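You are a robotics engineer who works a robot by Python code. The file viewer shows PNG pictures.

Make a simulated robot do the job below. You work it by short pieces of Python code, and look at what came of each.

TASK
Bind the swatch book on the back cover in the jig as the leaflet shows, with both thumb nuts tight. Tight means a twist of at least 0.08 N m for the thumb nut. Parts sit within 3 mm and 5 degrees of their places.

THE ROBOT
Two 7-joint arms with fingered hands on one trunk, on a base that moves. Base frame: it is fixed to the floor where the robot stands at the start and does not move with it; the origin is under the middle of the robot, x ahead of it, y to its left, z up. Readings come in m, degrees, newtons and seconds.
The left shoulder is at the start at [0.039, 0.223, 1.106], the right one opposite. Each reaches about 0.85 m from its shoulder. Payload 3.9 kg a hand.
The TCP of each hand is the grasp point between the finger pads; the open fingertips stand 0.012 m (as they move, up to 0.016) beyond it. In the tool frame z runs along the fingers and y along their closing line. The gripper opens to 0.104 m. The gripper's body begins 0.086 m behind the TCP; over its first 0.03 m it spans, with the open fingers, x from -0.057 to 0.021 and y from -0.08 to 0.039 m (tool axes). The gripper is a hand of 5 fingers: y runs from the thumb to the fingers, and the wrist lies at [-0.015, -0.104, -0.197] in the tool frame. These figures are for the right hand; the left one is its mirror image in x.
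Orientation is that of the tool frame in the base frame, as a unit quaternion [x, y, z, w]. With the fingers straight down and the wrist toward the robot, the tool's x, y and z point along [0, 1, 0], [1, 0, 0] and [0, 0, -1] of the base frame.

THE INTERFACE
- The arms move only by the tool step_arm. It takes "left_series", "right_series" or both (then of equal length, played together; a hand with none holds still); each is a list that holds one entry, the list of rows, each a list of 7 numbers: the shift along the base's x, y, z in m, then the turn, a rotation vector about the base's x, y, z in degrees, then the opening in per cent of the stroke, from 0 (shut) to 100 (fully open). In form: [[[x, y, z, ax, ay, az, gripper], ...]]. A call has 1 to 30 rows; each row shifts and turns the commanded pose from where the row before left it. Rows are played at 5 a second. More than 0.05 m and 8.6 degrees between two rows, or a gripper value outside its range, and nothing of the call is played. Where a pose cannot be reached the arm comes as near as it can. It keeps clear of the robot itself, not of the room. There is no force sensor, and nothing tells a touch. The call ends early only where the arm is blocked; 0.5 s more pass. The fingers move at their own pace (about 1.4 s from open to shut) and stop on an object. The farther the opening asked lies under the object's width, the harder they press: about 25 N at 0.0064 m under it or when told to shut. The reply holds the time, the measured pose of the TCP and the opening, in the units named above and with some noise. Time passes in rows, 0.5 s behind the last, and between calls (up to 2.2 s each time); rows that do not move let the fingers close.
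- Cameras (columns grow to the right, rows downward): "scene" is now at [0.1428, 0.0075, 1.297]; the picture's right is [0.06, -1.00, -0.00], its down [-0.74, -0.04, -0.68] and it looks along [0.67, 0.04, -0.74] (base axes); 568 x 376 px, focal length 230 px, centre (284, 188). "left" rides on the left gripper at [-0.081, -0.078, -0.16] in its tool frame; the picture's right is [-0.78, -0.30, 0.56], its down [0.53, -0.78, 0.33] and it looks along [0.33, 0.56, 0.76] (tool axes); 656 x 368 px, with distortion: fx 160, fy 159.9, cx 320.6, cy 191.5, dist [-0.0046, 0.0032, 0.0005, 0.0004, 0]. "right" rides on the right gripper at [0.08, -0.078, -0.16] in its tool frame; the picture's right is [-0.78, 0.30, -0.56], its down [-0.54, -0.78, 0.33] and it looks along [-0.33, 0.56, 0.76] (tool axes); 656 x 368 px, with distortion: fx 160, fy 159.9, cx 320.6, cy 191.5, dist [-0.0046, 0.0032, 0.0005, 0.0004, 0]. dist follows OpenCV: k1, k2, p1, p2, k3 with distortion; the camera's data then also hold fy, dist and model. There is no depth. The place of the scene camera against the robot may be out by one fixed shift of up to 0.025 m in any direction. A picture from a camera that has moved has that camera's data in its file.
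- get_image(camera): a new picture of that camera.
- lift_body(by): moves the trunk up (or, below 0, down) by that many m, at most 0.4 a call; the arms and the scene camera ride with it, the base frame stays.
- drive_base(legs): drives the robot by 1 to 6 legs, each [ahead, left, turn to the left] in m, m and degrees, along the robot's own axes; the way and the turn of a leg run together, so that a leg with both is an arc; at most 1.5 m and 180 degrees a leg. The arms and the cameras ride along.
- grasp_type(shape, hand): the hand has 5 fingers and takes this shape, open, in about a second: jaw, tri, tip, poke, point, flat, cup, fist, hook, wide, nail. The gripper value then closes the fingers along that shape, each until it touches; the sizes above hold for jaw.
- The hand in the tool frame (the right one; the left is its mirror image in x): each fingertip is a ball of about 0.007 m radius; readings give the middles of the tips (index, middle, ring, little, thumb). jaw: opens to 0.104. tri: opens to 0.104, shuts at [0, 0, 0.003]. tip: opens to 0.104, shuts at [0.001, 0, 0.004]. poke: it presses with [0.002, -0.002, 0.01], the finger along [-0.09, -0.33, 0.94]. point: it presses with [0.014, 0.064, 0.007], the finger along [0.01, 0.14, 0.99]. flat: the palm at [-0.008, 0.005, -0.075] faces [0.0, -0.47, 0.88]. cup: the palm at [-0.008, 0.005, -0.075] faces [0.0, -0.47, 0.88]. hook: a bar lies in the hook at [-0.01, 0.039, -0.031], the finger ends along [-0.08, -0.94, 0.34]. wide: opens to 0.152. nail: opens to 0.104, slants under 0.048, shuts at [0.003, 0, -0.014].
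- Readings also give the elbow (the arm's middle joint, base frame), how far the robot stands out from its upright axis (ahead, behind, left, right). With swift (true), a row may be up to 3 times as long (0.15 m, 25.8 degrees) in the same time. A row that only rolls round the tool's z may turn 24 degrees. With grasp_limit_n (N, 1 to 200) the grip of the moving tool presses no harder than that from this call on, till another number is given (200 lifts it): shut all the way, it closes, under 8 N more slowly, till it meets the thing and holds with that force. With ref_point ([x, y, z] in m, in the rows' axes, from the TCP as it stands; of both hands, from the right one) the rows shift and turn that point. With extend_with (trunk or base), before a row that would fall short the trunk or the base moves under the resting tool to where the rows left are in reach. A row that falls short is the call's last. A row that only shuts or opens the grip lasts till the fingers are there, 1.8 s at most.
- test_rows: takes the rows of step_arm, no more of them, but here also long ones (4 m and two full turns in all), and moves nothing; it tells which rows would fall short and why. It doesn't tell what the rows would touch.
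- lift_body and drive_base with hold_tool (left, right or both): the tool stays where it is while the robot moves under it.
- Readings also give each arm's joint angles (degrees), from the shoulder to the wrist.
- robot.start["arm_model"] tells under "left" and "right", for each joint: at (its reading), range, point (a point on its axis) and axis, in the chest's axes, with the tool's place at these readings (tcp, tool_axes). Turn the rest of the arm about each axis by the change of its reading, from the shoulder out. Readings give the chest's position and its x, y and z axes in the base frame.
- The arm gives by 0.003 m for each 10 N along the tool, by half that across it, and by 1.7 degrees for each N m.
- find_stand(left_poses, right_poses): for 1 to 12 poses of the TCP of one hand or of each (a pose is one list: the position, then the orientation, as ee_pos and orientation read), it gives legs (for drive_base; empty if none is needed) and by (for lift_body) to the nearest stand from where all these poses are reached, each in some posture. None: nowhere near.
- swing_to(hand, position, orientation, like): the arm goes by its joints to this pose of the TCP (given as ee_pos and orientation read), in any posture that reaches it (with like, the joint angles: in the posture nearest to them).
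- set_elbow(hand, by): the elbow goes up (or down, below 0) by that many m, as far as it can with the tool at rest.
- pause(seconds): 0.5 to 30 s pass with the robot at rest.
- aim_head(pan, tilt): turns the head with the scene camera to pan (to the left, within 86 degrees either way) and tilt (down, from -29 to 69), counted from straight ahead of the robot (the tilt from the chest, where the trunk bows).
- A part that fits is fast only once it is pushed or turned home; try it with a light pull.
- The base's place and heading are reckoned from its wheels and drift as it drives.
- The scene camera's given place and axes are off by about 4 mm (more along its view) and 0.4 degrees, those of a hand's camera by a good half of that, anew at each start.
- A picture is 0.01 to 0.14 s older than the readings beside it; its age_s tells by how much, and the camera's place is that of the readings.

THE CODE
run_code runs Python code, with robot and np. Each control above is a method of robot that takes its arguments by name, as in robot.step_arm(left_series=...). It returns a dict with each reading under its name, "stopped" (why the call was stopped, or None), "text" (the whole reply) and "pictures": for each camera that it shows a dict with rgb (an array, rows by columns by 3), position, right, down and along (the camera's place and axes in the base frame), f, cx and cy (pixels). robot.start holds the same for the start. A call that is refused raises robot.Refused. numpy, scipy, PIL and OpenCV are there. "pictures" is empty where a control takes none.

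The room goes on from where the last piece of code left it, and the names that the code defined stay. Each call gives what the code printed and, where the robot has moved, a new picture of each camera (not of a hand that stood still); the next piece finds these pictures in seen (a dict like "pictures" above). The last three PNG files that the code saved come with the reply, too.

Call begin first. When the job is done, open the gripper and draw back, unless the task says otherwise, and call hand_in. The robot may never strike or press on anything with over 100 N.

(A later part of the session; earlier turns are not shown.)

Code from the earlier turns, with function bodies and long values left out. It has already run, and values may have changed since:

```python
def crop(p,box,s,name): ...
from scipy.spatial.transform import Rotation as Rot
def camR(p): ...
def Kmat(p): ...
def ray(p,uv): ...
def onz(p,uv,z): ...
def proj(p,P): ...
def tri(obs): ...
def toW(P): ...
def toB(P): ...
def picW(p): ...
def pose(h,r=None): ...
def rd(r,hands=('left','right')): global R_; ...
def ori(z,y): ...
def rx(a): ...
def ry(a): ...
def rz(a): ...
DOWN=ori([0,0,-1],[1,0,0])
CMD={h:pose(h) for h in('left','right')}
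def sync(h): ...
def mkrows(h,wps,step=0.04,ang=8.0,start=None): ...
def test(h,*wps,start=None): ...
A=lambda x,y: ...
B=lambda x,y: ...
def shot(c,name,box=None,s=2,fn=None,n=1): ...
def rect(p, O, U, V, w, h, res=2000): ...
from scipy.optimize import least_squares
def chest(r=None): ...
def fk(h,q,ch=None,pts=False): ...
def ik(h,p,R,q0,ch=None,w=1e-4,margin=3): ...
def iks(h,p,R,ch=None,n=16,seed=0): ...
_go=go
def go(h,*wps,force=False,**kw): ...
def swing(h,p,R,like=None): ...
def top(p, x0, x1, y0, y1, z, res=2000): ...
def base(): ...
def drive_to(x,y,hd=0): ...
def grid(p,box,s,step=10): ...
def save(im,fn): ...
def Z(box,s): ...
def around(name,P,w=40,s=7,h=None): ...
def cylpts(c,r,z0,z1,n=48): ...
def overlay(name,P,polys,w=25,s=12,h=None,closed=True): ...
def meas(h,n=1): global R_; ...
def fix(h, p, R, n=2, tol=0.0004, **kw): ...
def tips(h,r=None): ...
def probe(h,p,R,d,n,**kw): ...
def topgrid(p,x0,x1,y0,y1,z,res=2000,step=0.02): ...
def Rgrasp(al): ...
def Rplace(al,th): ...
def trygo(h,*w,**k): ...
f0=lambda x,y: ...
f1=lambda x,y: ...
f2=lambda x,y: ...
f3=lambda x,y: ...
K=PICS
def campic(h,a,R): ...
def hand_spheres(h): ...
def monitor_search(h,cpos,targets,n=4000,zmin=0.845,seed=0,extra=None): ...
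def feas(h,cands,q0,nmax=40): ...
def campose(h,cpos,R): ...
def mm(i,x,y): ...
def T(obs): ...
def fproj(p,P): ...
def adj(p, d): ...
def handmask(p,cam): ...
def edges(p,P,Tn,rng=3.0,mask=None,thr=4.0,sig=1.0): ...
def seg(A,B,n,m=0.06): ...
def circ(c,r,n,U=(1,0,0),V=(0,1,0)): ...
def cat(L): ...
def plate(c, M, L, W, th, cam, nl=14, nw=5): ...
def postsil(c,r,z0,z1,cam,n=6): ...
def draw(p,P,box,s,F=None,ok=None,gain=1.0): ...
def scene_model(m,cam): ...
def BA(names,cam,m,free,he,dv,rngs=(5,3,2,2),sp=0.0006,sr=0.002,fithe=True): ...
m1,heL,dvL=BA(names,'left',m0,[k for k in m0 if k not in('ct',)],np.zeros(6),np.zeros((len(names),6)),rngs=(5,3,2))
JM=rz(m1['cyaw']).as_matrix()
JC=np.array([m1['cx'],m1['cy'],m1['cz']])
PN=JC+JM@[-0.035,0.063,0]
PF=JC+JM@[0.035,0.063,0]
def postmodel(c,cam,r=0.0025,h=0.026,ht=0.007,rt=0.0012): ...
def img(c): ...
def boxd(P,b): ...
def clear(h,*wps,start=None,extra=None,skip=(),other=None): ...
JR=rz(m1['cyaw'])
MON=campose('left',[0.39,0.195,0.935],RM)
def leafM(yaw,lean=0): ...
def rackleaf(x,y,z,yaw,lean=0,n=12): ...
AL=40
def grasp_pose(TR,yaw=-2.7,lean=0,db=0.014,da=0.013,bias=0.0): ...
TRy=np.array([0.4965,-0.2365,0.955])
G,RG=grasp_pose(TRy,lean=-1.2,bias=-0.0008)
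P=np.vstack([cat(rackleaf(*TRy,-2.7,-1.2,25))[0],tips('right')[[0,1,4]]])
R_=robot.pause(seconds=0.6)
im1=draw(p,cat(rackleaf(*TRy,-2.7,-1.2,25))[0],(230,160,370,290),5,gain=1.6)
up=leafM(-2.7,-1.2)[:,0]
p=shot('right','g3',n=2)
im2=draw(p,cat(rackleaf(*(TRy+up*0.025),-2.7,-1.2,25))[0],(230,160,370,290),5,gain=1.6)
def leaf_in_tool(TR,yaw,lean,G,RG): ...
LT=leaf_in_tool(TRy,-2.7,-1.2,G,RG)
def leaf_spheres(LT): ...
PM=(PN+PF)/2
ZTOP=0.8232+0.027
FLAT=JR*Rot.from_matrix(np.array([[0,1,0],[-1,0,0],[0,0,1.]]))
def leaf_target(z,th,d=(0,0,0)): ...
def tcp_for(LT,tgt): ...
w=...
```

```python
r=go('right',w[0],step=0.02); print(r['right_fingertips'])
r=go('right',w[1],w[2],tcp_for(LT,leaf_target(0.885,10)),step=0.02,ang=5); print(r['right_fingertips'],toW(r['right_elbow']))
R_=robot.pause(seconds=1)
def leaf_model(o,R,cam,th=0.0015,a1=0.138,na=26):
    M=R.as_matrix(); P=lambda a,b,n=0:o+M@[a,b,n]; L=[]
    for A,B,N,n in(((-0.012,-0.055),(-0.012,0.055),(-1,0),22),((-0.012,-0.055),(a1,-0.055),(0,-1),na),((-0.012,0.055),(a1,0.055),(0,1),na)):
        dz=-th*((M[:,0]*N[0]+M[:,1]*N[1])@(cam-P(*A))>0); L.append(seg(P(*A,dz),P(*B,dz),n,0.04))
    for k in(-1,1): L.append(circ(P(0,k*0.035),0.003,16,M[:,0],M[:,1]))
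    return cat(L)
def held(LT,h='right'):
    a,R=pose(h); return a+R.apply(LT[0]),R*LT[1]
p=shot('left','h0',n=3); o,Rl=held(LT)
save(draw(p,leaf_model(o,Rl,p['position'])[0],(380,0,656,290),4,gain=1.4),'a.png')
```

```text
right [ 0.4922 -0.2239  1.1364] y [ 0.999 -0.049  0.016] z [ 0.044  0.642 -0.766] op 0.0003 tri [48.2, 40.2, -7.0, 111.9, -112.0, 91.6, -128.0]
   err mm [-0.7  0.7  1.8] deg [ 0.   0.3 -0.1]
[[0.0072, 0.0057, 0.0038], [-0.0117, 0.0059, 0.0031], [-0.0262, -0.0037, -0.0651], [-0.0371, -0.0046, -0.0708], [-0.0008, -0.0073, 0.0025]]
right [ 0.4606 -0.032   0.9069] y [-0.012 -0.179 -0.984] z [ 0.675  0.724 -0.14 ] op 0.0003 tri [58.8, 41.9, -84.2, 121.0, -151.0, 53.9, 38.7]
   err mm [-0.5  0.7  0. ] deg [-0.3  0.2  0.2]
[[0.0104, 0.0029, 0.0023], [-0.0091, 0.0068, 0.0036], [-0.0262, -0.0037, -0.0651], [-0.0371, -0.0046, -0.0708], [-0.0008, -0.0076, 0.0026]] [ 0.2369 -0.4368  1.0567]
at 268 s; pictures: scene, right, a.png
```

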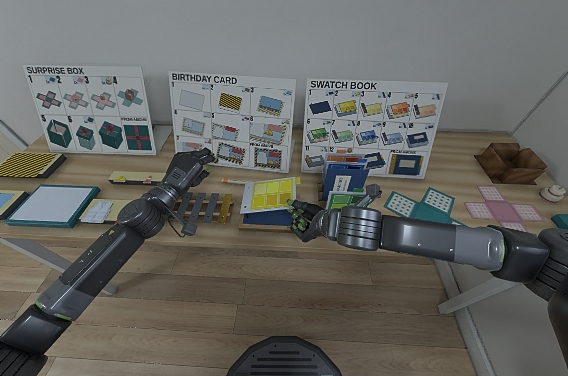

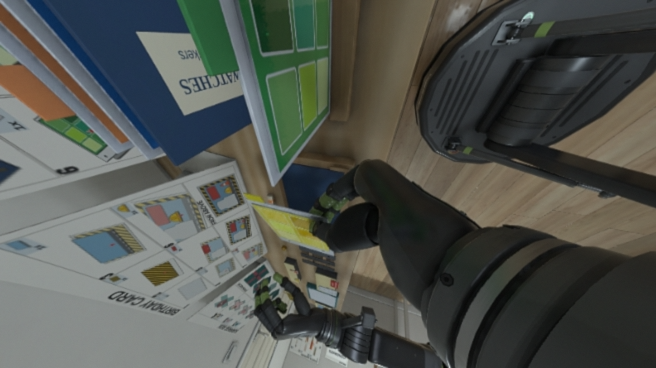

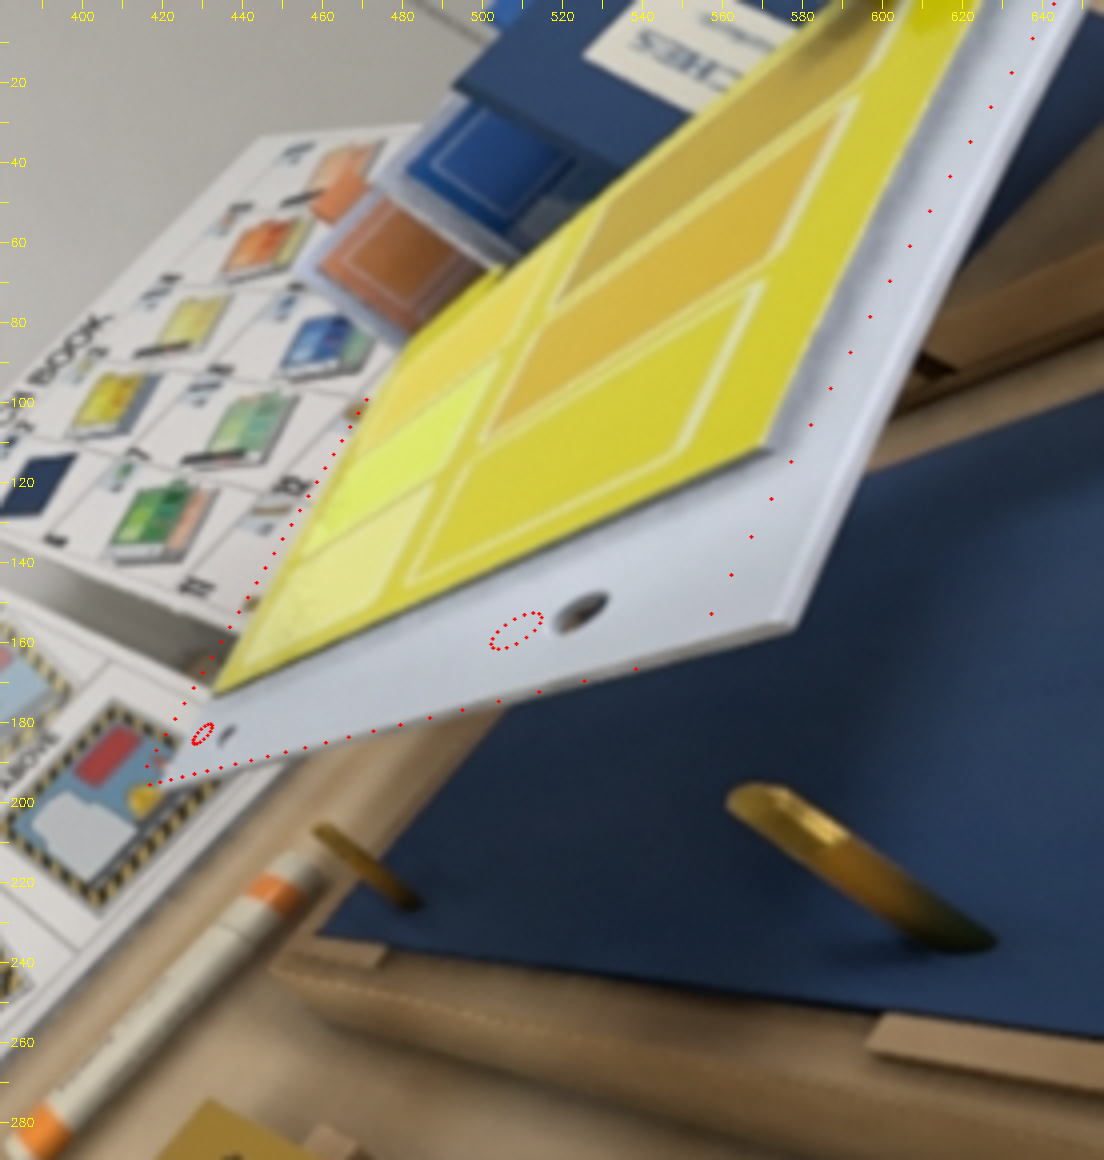

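```python
STRIPS=[0,1,2,3,4]; STACK=[0.8232]
def static_model(cam,ptop=0.019):
    m=m1; L=[]
    pl=plate(JC,JM,0.11,0.15,0.002,cam,14,16); L.append((pl[2][0][3:-3],pl[2][1][3:-3]))
    z0=min(STACK[0]+0.003,0.8232+0.02)
    for c in(PN,PF): L+=postsil(c,0.00225,z0,max(0.8232+ptop,z0+0.004),cam,10)
    for i in STRIPS:
        M=rz(m[f's{i}a']).as_matrix(); c=np.array([m[f's{i}x'],m[f's{i}y'],m['sz']+(m['bz'] if i==0 else 0)])
        L+=plate(c,M,m['sL'],m['sW'],m['st'],cam,12,5)
        for k in(-1,1): L.append(circ(c+M[:,0]*k*0.035-[0,0,m['st']/2],m['hr'],8))
    return cat(L)
def GN(views,modelfn,x0,sig,rngs=(4,3,2,1.5),px=0.4):
    # views: list of (pic,camname); modelfn(x,pic)->(pic',P,T); prior sig about x0
    x=np.array(x0,float); sig=np.array(sig,float)
    for rng in rngs:
        obs=[]
        for p,cam in views:
            q,P,Tn=modelfn(x,p); obs.append(edges(q,P,Tn,rng,handmask(q,cam) if isinstance(cam,str) else cam))
        def res(x):
            out=[]
            for (p,cam),(F,N,ok,_) in zip(views,obs):
                q,P,_=modelfn(x,p); out.append(((fproj(q,P)-F)*N).sum(1)[ok])
            return np.concatenate(out)
        for it in range(5):
            e=res(x); J=np.stack([(res(x+np.eye(len(x))[i]*1e-6)-e)/1e-6 for i in range(len(x))],1)
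            c=max(px*1.2,rng*0.25); w=1/(1+(e/c)**2)/px**2; H=(J.T*w)@J+np.diag(1/sig**2)
            x=x-np.linalg.solve(H,(J.T*w)@e+(x-x0)/sig**2)
    e=res(x); return x,np.linalg.inv(H),e,obs
def regcam(p,cam,ptop=0.019,model=None,verbose=True):
    P,Tn=(model or static_model)(p['position'],ptop)
    x,C,e,obs=GN([(p,cam)],lambda x,p:(adj(p,x),P,Tn),np.zeros(6),[0.001]*3+[0.002]*3)
    if verbose: print('cam',(x*1000).round(1),'n',len(e),'med',np.median(np.abs(e)).round(2))
    q=adj(p,x); q['static']=P; return q
def fitbody(views,model,o,R,sig=(0.003,0.003,0.003,0.05,0.05,0.05),rngs=(4,3,2,1.5)):
    def fn(x,p): return (p,*model(o+x[:3],Rot.from_rotvec(x[3:])*R,p['position']))
    x,C,e,obs=GN(views,fn,np.zeros(6),sig,rngs)
    print('body n',len(e),'med',np.median(np.abs(e)).round(2),'sd mm',(np.sqrt(np.diag(C))[:3]*1000).round(2),'deg',np.degrees(np.sqrt(np.diag(C))[3:]).round(2))
    return o+x[:3],Rot.from_rotvec(x[3:])*R
def initbody(p,o,R,pairs,sig=(0.004,0.004,0.004,0.06,0.06,0.06)):
    Q=np.array([a for a,b in pairs],float);U=np.array([b for a,b in pairs],float)
    s=least_squares(lambda x:np.r_[((fproj(p,o+x[:3]+(Rot.from_rotvec(x[3:])*R).apply(Q))-U)/0.6).ravel(),x/np.array(sig)],np.zeros(6),x_scale=1e-3)
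    print('init res',s.fun[:-6].round(1)); return o+s.x[:3],Rot.from_rotvec(s.x[3:])*R
def report(o,R):
    out=[]
    for k,c,nm in((-1,PN,'near'),(1,PF,'far')):
        hh=o+R.apply([0,k*0.035,0]); print(nm,'hole - post xy mm',((hh-c)[:2]*1000).round(2),'z above top',round((hh[2]-ZTOP)*1000,2))
    print('rel flat rotvec',(JR.inv()*R*FLAT.inv()*JR).as_rotvec(degrees=True).round(2))
p=regcam(K['h0'],'left'); ZZ=Z((380,0),4)
o,Rl=held(LT)
o1,R1=initbody(p,o,Rl,[((0,-0.035,0),ZZ(580,612)),((0,0.035,0),ZZ(226,735)),((-0.012,-0.055,-0.0015),ZZ(797,628)),((0.138,0.055,0),ZZ(400,375))][:3])
o1,R1=fitbody([(p,'left')],leaf_model,o1,R1); report(o1,R1); report(o,Rl)
save(draw(p,np.vstack([leaf_model(o1,R1,p['position'])[0],p['static']]),(380,0,656,368),3.5,gain=1.3),'a.png')
```

```text
cam [ 0.   0.3  0.3 -0.5 -0.1  0.5] n 118 med 0.16
init res [-0.1  0.3  0.  -0.2  0.  -0.2]
body n 95 med 0.2 sd mm [0.32 0.35 0.18] deg [0.17 0.14 0.19]
near hole - post xy mm [-2.92 -3.76] z above top 32.65
far hole - post xy mm [-2.84 -0.92] z above top 31.8
rel flat rotvec [-10.74   0.47   2.38]
near hole - post xy mm [0.42 0.09] z above top 35.52
far hole - post xy mm [0.44 0.43] z above top 35.32
rel flat rotvec [-10.36   0.14   0.29]
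at 268 s; pictures: a.png
```

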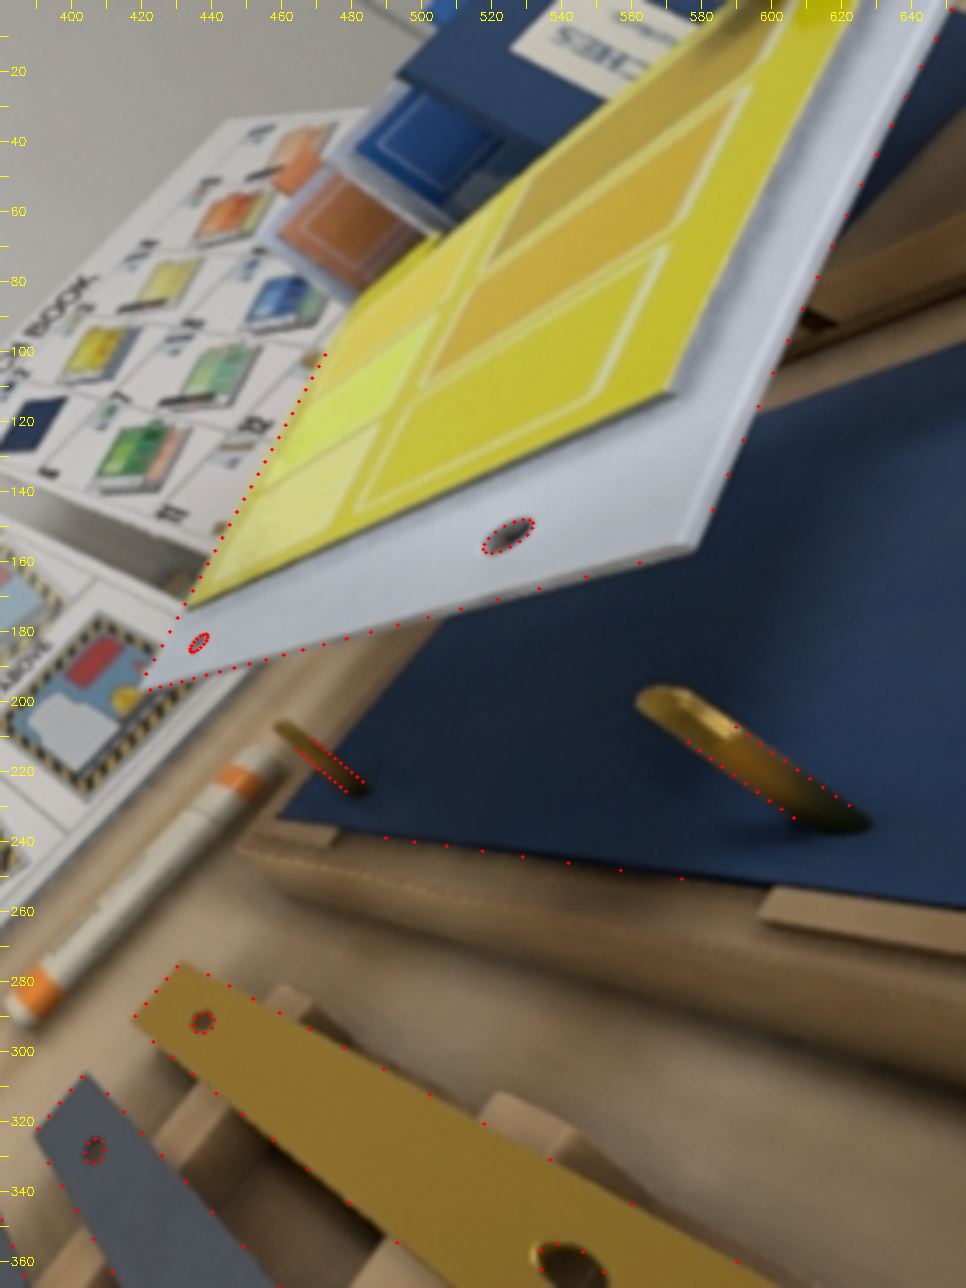

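```python
LEAF=dict(th=0.0015)
def leaf_model(o,R,cam,th=None,na=26):
    th=th or LEAF['th']; M=R.as_matrix(); P=lambda a,b,n=0:o+M@[a,b,n]; L=[]
    for A,B,N,n in(((-0.012,-0.055),(-0.012,0.055),(-1,0),26),((-0.012,-0.055),(0.11,-0.055),(0,-1),na),((-0.012,0.055),(0.006,0.055),(0,1),4)):
        dz=-th*((M[:,0]*N[0]+M[:,1]*N[1])@(cam-P(*A))>0); L.append(seg(P(*A,dz),P(*B,dz),n,0.04 if n>5 else 0.2))
    for k in(-1,1): L.append(circ(P(0,k*0.035),0.003,16,M[:,0],M[:,1]))
    return cat(L)
BODY={}
def body_move(h,tgt,**kw):
    o,R=BODY[h]; a,B=CMD[h]; dR=tgt[1]*R.inv()
    r=go(h,(tgt[0]+dR.apply(a-o),dR*B),**kw); BODY[h]=tgt; return r
def zoomposts(p,P,s=9,gain=1.4,z=None,w=(50,34)):
    ims=[]
    for c,ww in((PN,w[0]),(PF,w[1])):
        uv=fproj(p,[[c[0],c[1],z or ZTOP]])[0].astype(int); box=(uv[0]-ww,uv[1]-ww,uv[0]+ww,uv[1]+ww)
        ims.append(draw(p,P,box,700/(2*ww),gain=gain)[:699,:699])
    return np.hstack(ims)
def posttops(): return np.vstack([circ([c[0],c[1],ZTOP],0.002,8)[0] for c in(PN,PF)])
def look_leaf(name,fn='a.png',rngs=(5,3,2,1.5),h='right',cam='left'):
    global R_
    R_=robot.pause(seconds=0.5)
    p=regcam(shot(cam,name,n=3),cam); o,R=fitbody([(p,cam)],leaf_model,*BODY[h],rngs=rngs); report(o,R); BODY[h]=(o,R); K[name+'r']=p
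    save(zoomposts(p,np.vstack([leaf_model(o,R,p['position'])[0],posttops()])),fn); return p
BODY['right']=(o1,R1)
body_move('right',leaf_target(ZTOP+0.007,10),step=0.008,ang=2)
p=look_leaf('h1')
```

```text
right [ 0.4573 -0.029   0.881 ] y [-0.003 -0.165 -0.986] z [ 0.707  0.697 -0.119] op 0.0003 tri [53.3, 40.1, -83.9, 119.0, -159.0, 53.5, 42.2]
   err mm [-1.4 -0.3  1.4] deg [-0.2  0.   0.1]
cam [-0.2  0.1 -0.  -0.1  0.3  0.7] n 110 med 0.15
body n 67 med 0.18 sd mm [0.37 0.35 0.29] deg [0.37 0.18 0.21]
near hole - post xy mm [-2.6   1.86] z above top 9.61
far hole - post xy mm [-2.72 -0.07] z above top 8.9
rel flat rotvec [-11.37   0.74  -1.52]
at 270 s; pictures: scene, right, a.png
```

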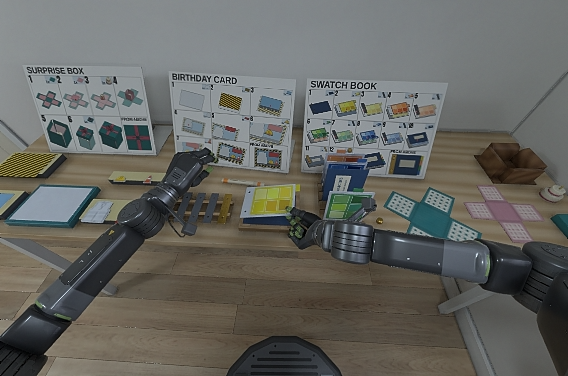

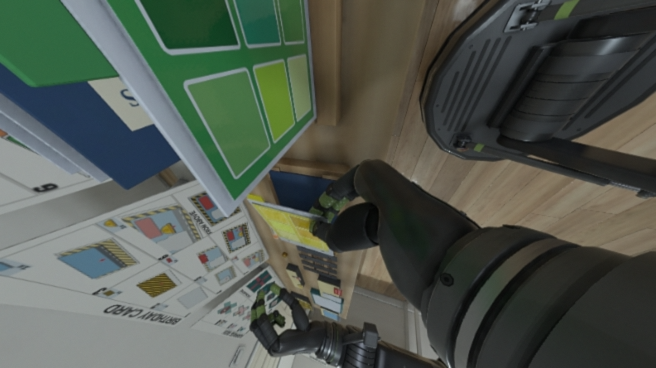

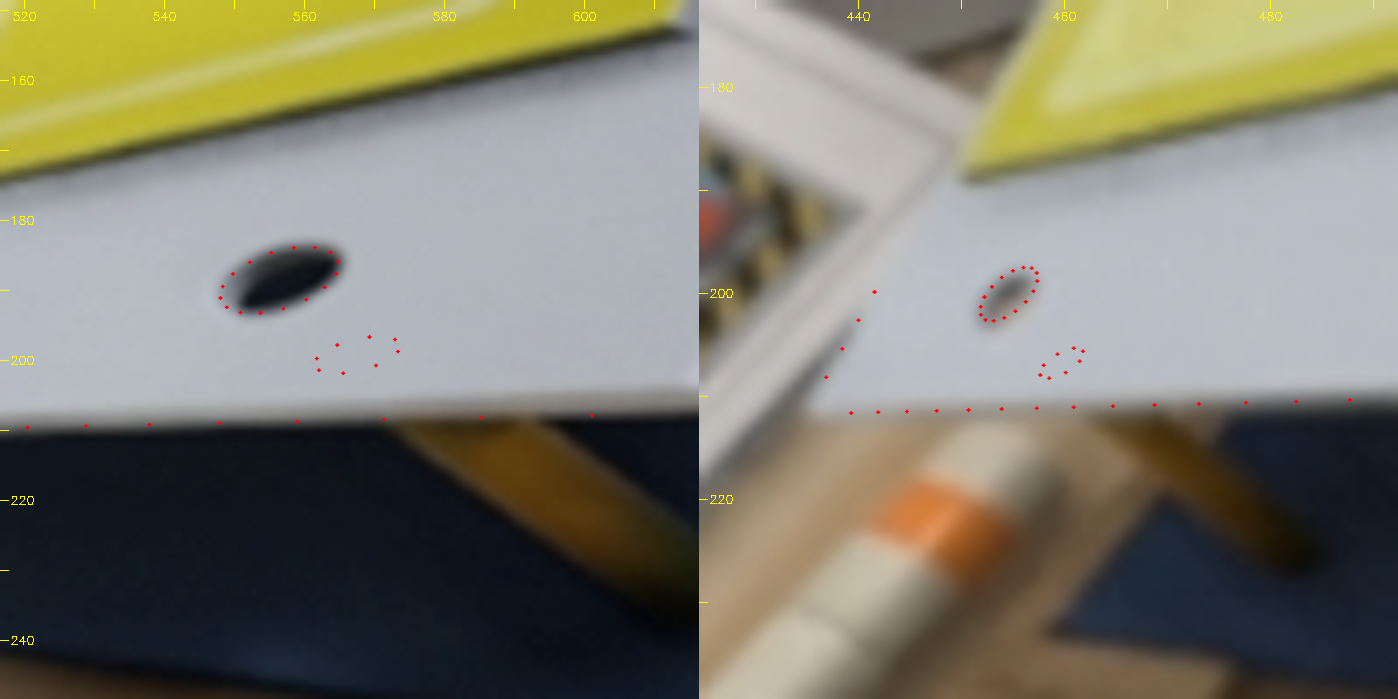

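```python
TOPV=campose('left',[0.508,0.105,1.012],rz(10)*DOWN); print(TOPV[0])
VIA=(np.array([0.585,0.215,0.90]),rz(-5)*ry(-30)*DOWN)
clear('left',VIA,TOPV,other=pose('right'))
r=go('left',VIA,TOPV,step=0.02,ang=6)
R_=robot.pause(seconds=1)
p2=regcam(shot('left','h2',n=3),'left'); K['h2r']=p2
o,R=fitbody([(p2,'left')],leaf_model,*BODY['right'],rngs=(6,4,2,1.5)); report(o,R)
o,R=fitbody([(p2,'left'),(K['h1r'],'left')],leaf_model,o,R,rngs=(3,2,1.5)); report(o,R)
save(draw(p2,np.vstack([leaf_model(o,R,p2['position'])[0],p2['static'],posttops()]),(320,130,656,368),4.2,gain=1.1),'a.png')
save(zoomposts(K['h1r'],np.vstack([leaf_model(o,R,K['h1r']['position'])[0],posttops()])),'b.png')
```

```text
[0.5699 0.1981 0.856 ]
clear {'strips': (0.023, 1, 0)}
left [0.5685 0.1979 0.8572] y [0.985 0.17  0.002] z [ 0.002 -0.003 -1.   ] op 0.0161 tri [50.7, 36.6, -55.1, 93.5, 28.2, -76.4, 55.8]
   err mm [-1.3 -0.2  1.2] deg [-0.2 -0.1 -0.2]
cam [-0.1  0.   1.  -1.7 -2.3 -0.6] n 183 med 0.25
body n 48 med 0.11 sd mm [0.2  0.1  0.44] deg [2.22 1.05 0.09]
near hole - post xy mm [-1.1   1.02] z above top 18.28
far hole - post xy mm [-1.12  0.76] z above top 17.59
rel flat rotvec [-12.56   0.59  -0.15]
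body n 73 med 0.17 sd mm [0.08 0.05 0.11] deg [0.26 0.11 0.09]
near hole - post xy mm [-1.14  0.95] z above top 18.92
far hole - post xy mm [-1.16  0.69] z above top 18.23
rel flat rotvec [-10.1    0.59  -0.16]
at 274 s; pictures: scene, left, a.png, b.png
```

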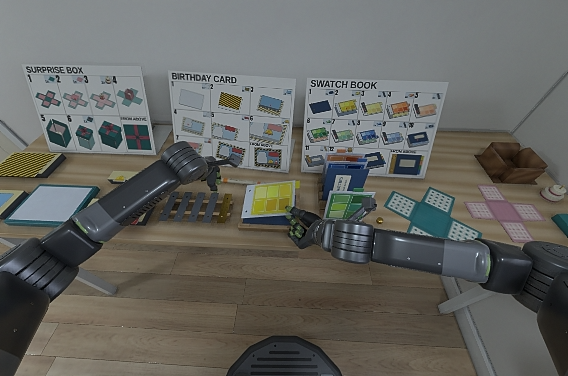

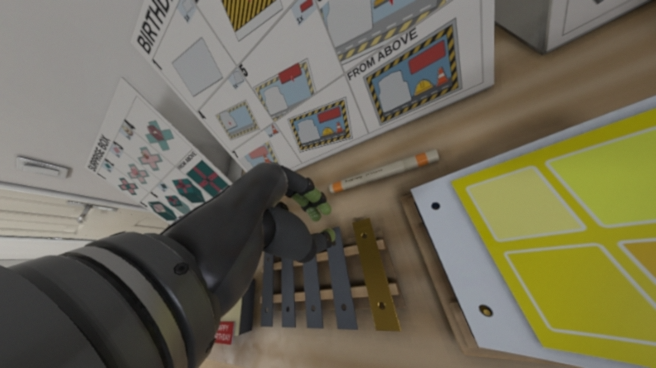

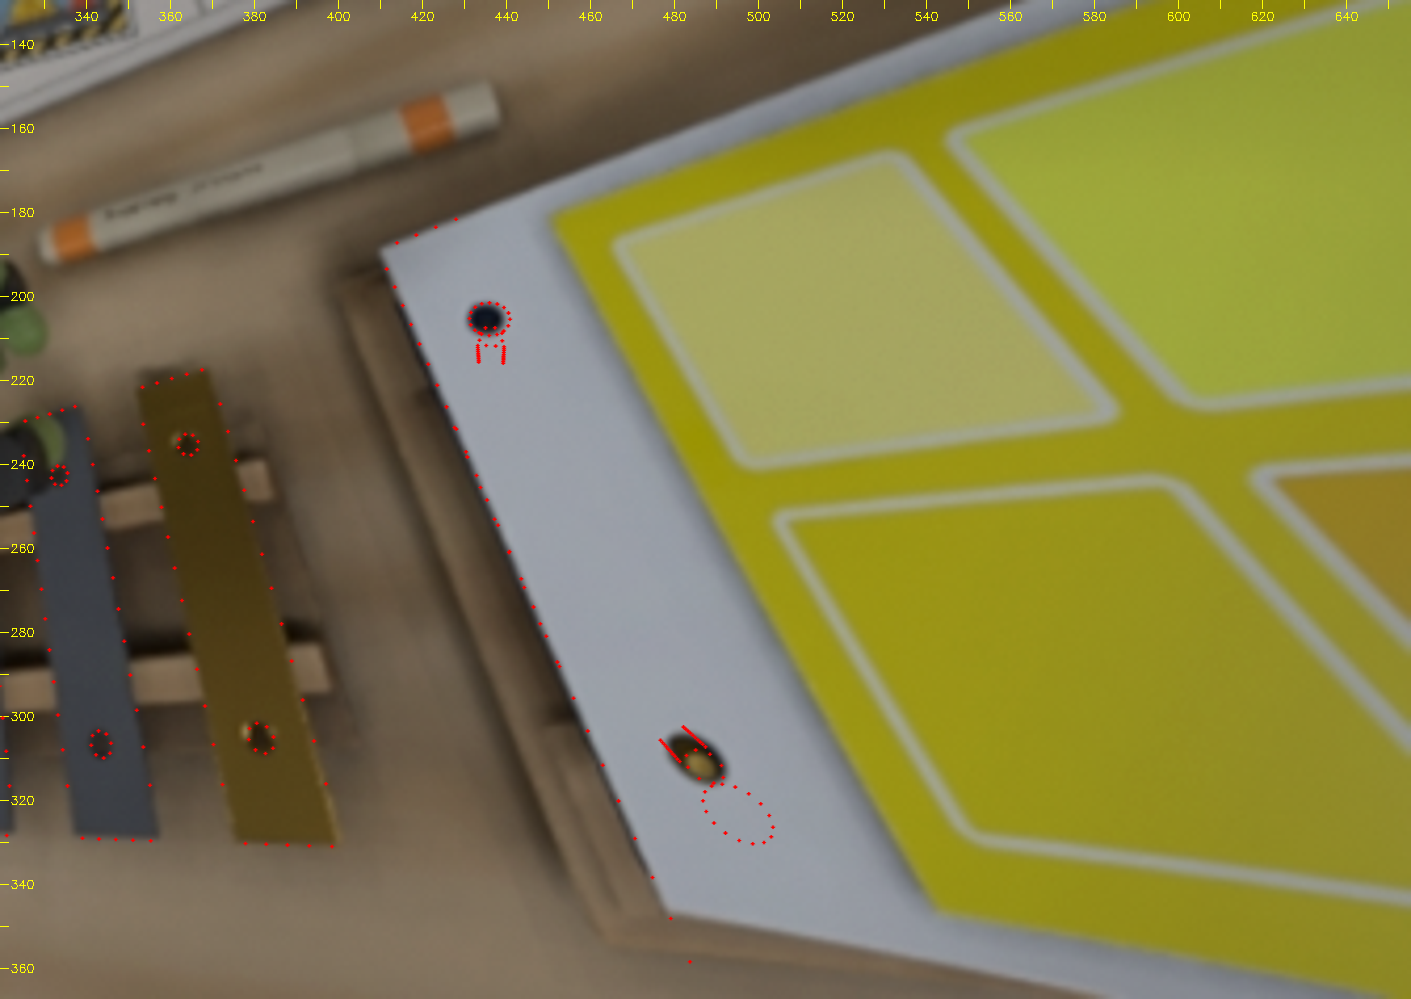

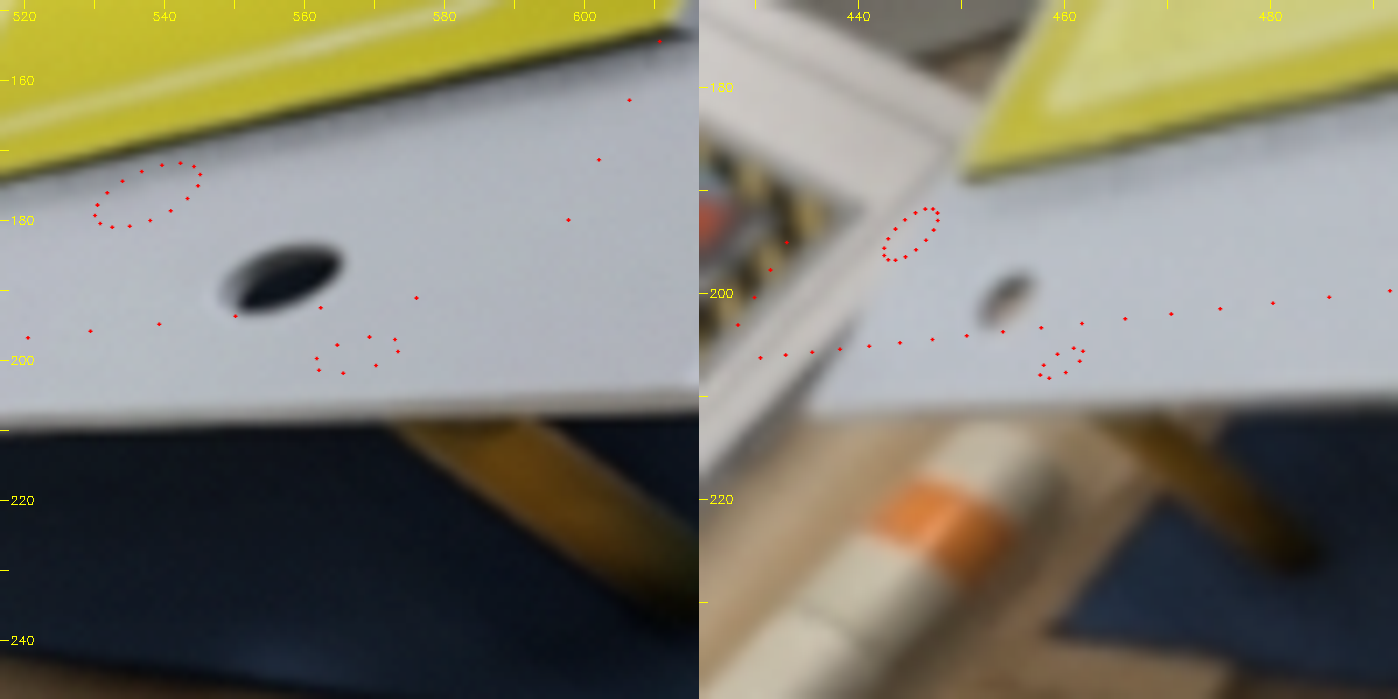

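```python
def strips_model(cam,ptop=None):
    m=m1; L=[]
    for i in STRIPS:
        M=rz(m[f's{i}a']).as_matrix(); c=np.array([m[f's{i}x'],m[f's{i}y'],m['sz']+(m['bz'] if i==0 else 0)])
        L+=plate(c,M,m['sL'],m['sW'],m['st'],cam,12,5)
        for k in(-1,1): L.append(circ(c+M[:,0]*k*0.035-[0,0,m['st']/2],m['hr'],8))
    return cat(L)
def leaf_model(o,R,cam,th=None,na=26):
    th=th or LEAF['th']; M=R.as_matrix(); P=lambda a,b,n=0:o+M@[a,b,n]; L=[]
    hi=(cam-o)@M[:,2]>0.11
    for A,B,N,n in(((-0.012,-0.055),(-0.012,0.055),(-1,0),26),((-0.012,-0.055),(0.11,-0.055),(0,-1),na),((-0.012,0.055),(0.11 if hi else 0.006,0.055),(0,1),na if hi else 4)):
        dz=-th*((M[:,0]*N[0]+M[:,1]*N[1])@(cam-P(*A))>0); L.append(seg(P(*A,dz),P(*B,dz),n,0.04 if n>5 else 0.2))
    for k in(-1,1): L.append(circ(P(0,k*0.035),0.003,16,M[:,0],M[:,1]))
    return cat(L)
p2=regcam(K['h2'],'left',model=strips_model); K['h2r']=p2
print('near',tri([(p2,(485.2,310.3)),(K['h1r'],(556.6,188.5))])); print('far',tri([(p2,(435.2,205.2)),(K['h1r'],(454.3,200.5))])); print(PN,PF,ZTOP)
o,R=initbody(p2,*BODY['right'],[((0,-0.035,0),(485.2,310.3)),((0,0.035,0),(435.2,205.2)),((-0.012,-0.055,0),(478.3,346.5)),((-0.012,0.055,0),(409.8,188.8))])
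o,R=fitbody([(p2,'left')],leaf_model,o,R,rngs=(3,2,1.5)); report(o,R)
o,R=fitbody([(p2,'left'),(K['h1r'],'left')],leaf_model,o,R,rngs=(3,2,1.5)); report(o,R)
save(draw(p2,np.vstack([leaf_model(o,R,p2['position'])[0],p2['static'],posttops()]),(320,130,656,368),4.2,gain=1.1),'a.png')
save(zoomposts(K['h1r'],np.vstack([leaf_model(o,R,K['h1r']['position'])[0],posttops()])),'b.png')
```

```text
cam [-0.3 -0.3  0.6 -1.6 -1.5 -1.1] n 157 med 0.21
near (array([0.4763, 0.0921, 0.8569]), [array([3.5, 2.1]), array([-3.3,  2.1])])
far (array([0.5468, 0.0878, 0.8571]), [array([1.4, 0.3]), array([-1. ,  0.6])])
[0.4753 0.0925 0.8232] [0.5452 0.0891 0.8232] 0.8502000000000001
init res [-0.1 -0.6 -0.2  0.2 -0.   0.6  0.3 -0.1]
body n 88 med 0.09 sd mm [0.12 0.05 0.2 ] deg [0.42 0.46 0.09]
near hole - post xy mm [1.37 0.42] z above top 2.7
far hole - post xy mm [0.86 0.23] z above top 11.04
rel flat rotvec [-13.28  -6.79  -0.96]
body n 118 med 0.14 sd mm [0.05 0.04 0.09] deg [0.16 0.15 0.07]
near hole - post xy mm [1.6  0.37] z above top 3.32
far hole - post xy mm [1.26 0.19] z above top 10.06
rel flat rotvec [-12.3   -5.48  -0.75]
at 274 s; pictures: a.png, b.png
```

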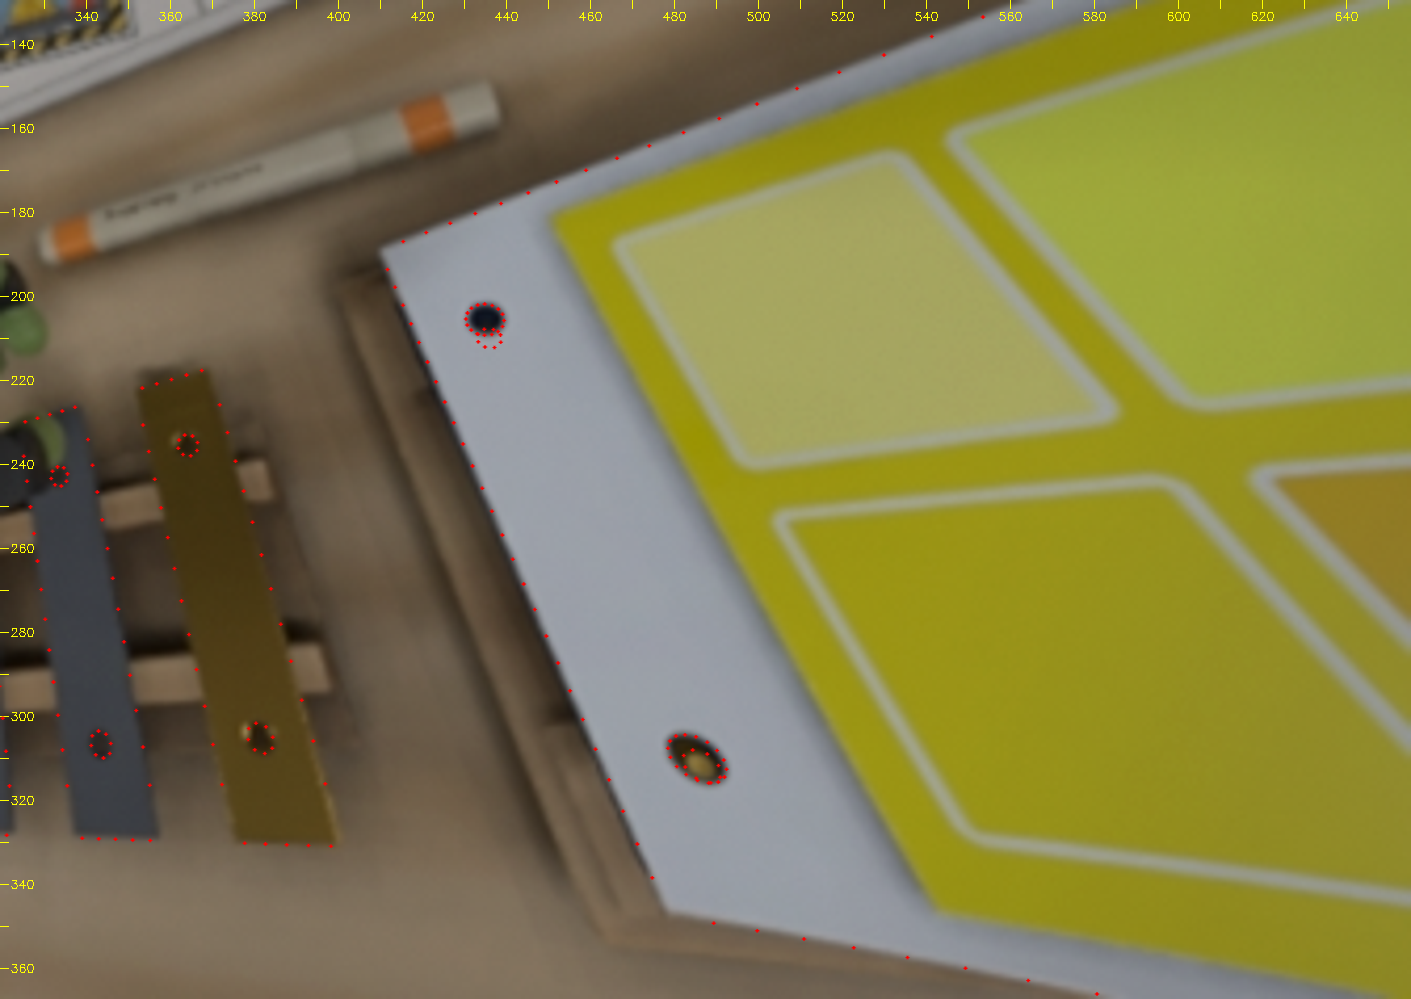

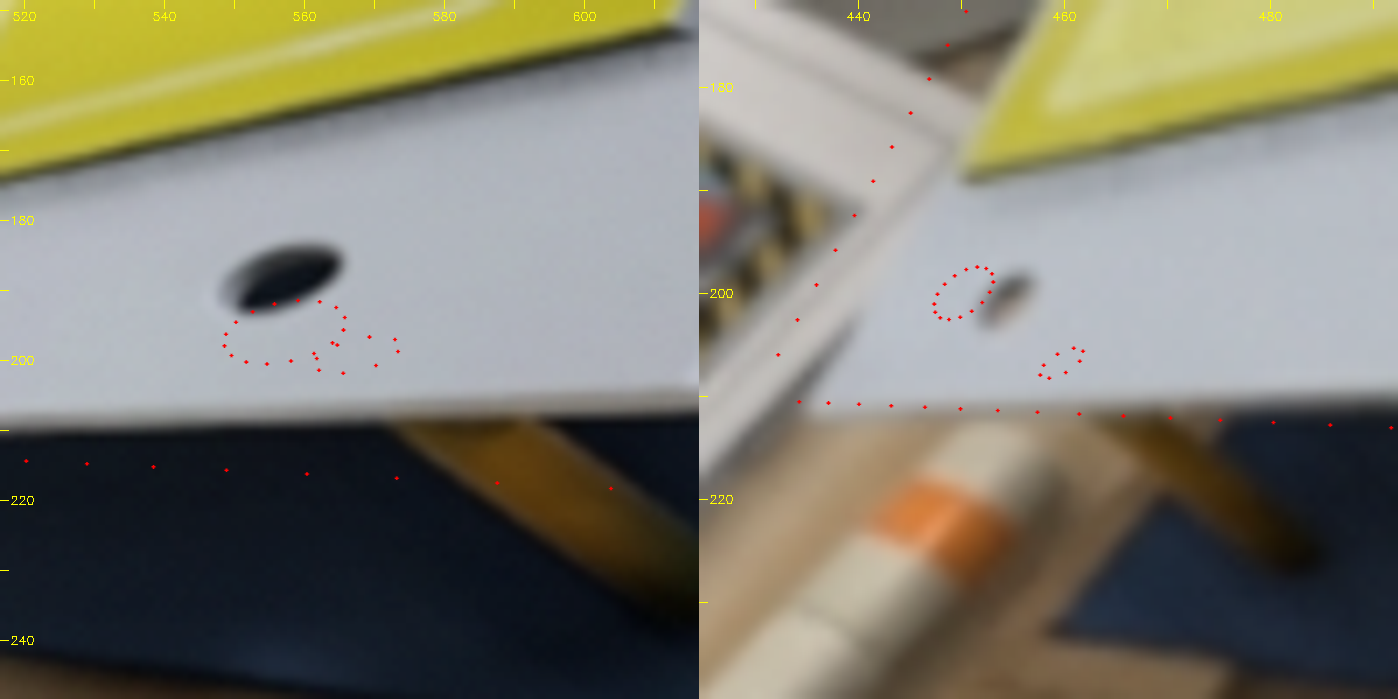

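```python
prev=seen.get('right'); print(seen.keys())
for i in range(3):
    R_=robot.pause(seconds=1); print(R_['right_fingertips'],pose('right')[0],R_['right_opening'])
p=shot('right','h2R',n=3); p3=shot('left','h3',n=2)
ims=[grid(p,(230,160,370,290),5)]
if prev is not None: ims.append(grid(prev,(230,160,370,290),5))
save(np.hstack(ims),'a.png')
save(np.hstack([grid(K['h2'],(400,170,560,368),4),grid(p3,(400,170,560,368),4)]),'b.png')
print(K['h1']['pose']['right'][0],K['h2']['pose']['right'][0])
```

```text
dict_keys(['scene', 'right', 'left'])
[[0.0035, 0.0064, 0.0025], [-0.0095, 0.004, 0.0019], [-0.0262, -0.0037, -0.0651], [-0.0371, -0.0046, -0.0708], [0.0005, -0.0077, 0.0025]] [ 0.4595 -0.0284  0.8806] 0.0003
[[0.0051, 0.0066, 0.0048], [-0.0083, 0.0062, 0.0029], [-0.0262, -0.0037, -0.0651], [-0.0371, -0.0046, -0.0708], [0.0008, -0.0076, 0.0027]] [ 0.4595 -0.0285  0.8806] 0.0003
[[0.0085, 0.0043, 0.0035], [-0.007, 0.0062, 0.0039], [-0.0262, -0.0037, -0.0651], [-0.0371, -0.0046, -0.0708], [0.0008, -0.0076, 0.0027]] [ 0.4595 -0.0285  0.8806] 0.0003
[ 0.4572 -0.0289  0.8811] [ 0.4596 -0.0285  0.8806]
at 277 s; pictures: scene, a.png, b.png
```

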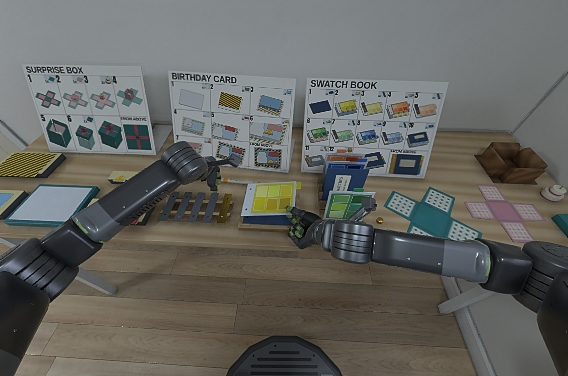

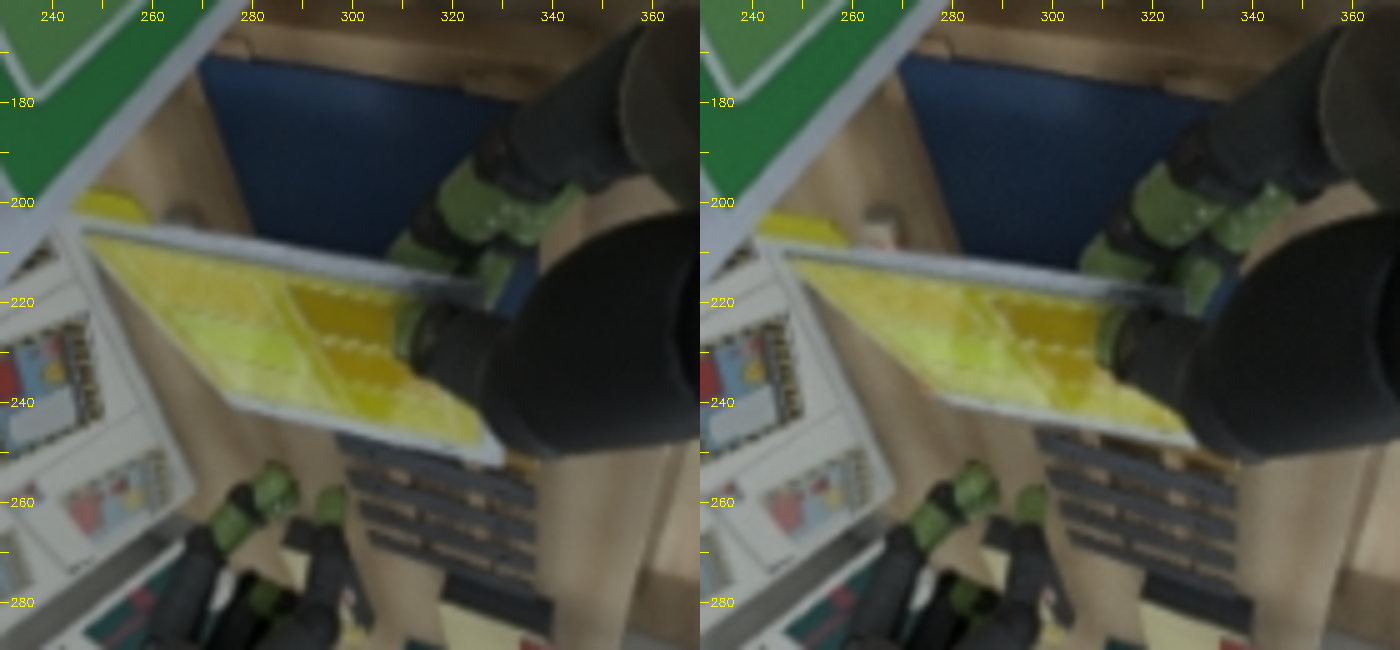

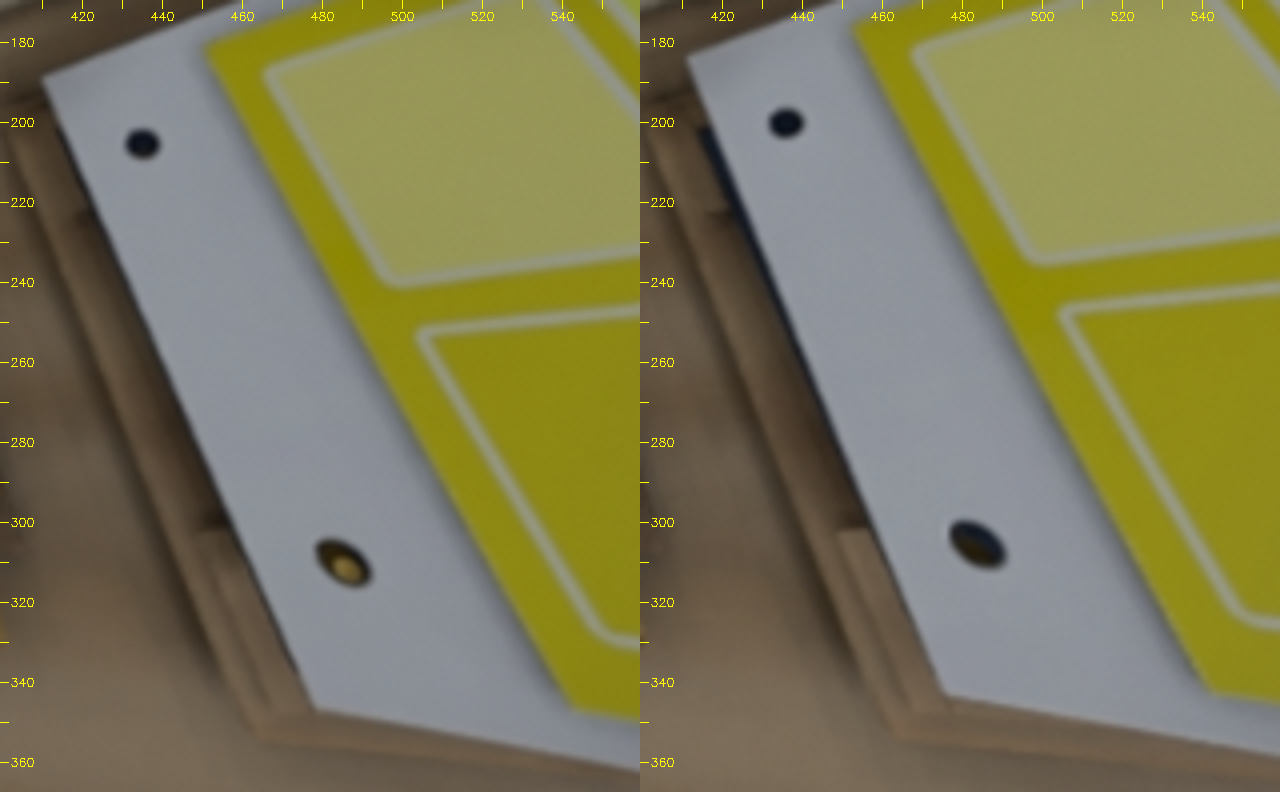

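```python
a,B=CMD['right']
r=go('right',(a+[0,0,0.008],B),step=0.004)
def watch(h,n=6,dt=0.5):
    global R_
    for i in range(n):
        R_=robot.pause(seconds=dt); t=np.array(R_[h+'_fingertips'])[[0,1,4]]*1000; print(t.ravel().round(1),R_[h+'_opening'])
watch('right',4)
r=_go('right',(None,None,0),grasp_limit_n=10,quiet=True); print('10 N'); watch('right',8)
```

```text
right [ 0.459  -0.0294  0.8891] y [-0.004 -0.164 -0.986] z [ 0.706  0.698 -0.119] op 0.0003 tri [54.2, 40.4, -83.4, 120.2, -157.7, 54.6, 41.9]
   err mm [ 0.2 -0.7  1.5] deg [-0.2  0.1  0.2]
[ 8.5  4.3  3.5 -7.   6.2  3.9  0.8 -7.6  2.7] 0.0003
[ 8.5  4.3  3.5 -7.   6.2  3.9  0.8 -7.6  2.7] 0.0003
[  8.5   4.3   3.5 -10.1   5.1   4.1   0.8  -7.6   2.7] 0.0003
[  9.    6.5   3.8 -11.3   4.4   2.4   0.8  -7.6   2.7] 0.0003
10 N
[ 7.8  4.1  3.7 -8.7  7.3  3.2  0.  -8.1  2.6] 0.0003
[ 7.8  4.1  3.7 -8.7  7.3  3.2  0.  -8.1  2.6] 0.0004
[ 7.8  4.1  3.7 -8.7  7.3  3.2  0.  -8.1  2.6] 0.0004
[ 7.8  4.1  3.7 -8.7  7.3  3.2  0.  -8.1  2.6] 0.0004
[ 7.8  4.1  3.7 -8.7  7.3  3.2  0.  -8.1  2.6] 0.0004
[ 7.8  4.1  3.7 -8.7  7.3  3.2  0.  -8.1  2.6] 0.0004
[ 7.8  4.1  3.7 -8.7  7.3  3.2  0.  -8.1  2.6] 0.0004
[ 7.8  4.1  3.7 -8.7  7.3  3.2  0.  -8.1  2.6] 0.0004
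at 285 s; pictures: scene, right
```

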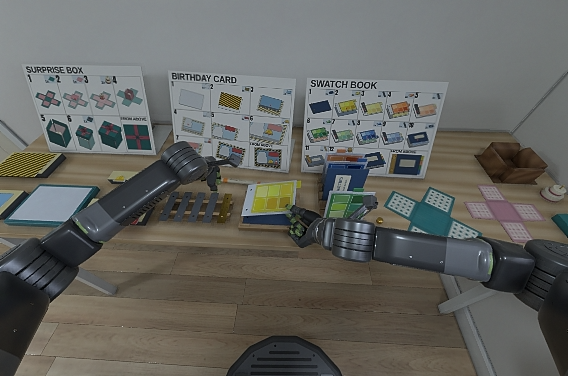

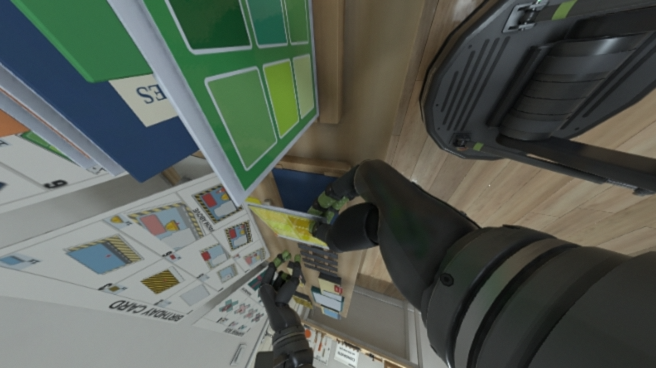

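```python
from scipy import ndimage as ndi
def blob(p,uv,w=22,amin=12,amax=260):
    u0,v0=int(round(uv[0]))-w,int(round(uv[1]))-w; u0=max(u0,0);v0=max(v0,0)
    c=p['rgb'][v0:v0+2*w+1,u0:u0+2*w+1].astype(float); bg=np.stack([ndi.median_filter(c[...,k],size=21,mode='nearest') for k in range(3)],2)
    d=np.linalg.norm(c-bg,axis=2); lab,n=ndi.label(d>0.35*d.max() if d.max()<100 else d>40); best=None
    for i in range(1,n+1):
        m=ndi.binary_fill_holes(lab==i); A=m.sum(); yy,xx=np.nonzero(m)
        if A<amin or A>amax or xx.min()==0 or yy.min()==0 or xx.max()==c.shape[1]-1 or yy.max()==c.shape[0]-1: continue
        ev=np.linalg.eigvalsh(np.cov(xx,yy)); 
        if A/(4*np.pi*np.sqrt(ev.prod())+1e-9)<0.85 or ev[1]/ev[0]>9: continue
        cc=np.array([xx.mean()+u0,yy.mean()+v0]); dd=np.linalg.norm(cc-uv)
        if best is None or dd<best[0]: best=(dd,cc,A)
    return None if best is None else best[1]
for i in range(6):
    R_=robot.pause(seconds=0.7); p=img('left'); print(blob(p,(436,200)),blob(p,(486,310)))
save(grid(p,(400,170,560,368),4),'a.png')
```

```text
[438.9104 201.6418] [488.7436 309.0385]
[438.8636 201.5909] [488.7308 308.9936]
[438.8636 201.5909] [488.7338 309.026 ]
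[438.9104 201.6418] [488.7436 309.0385]
[438.9848 201.6515] [488.7806 309.0258]
[438.9231 201.6923] [488.7355 308.9548]
at 289 s; pictures: scene, a.png
```

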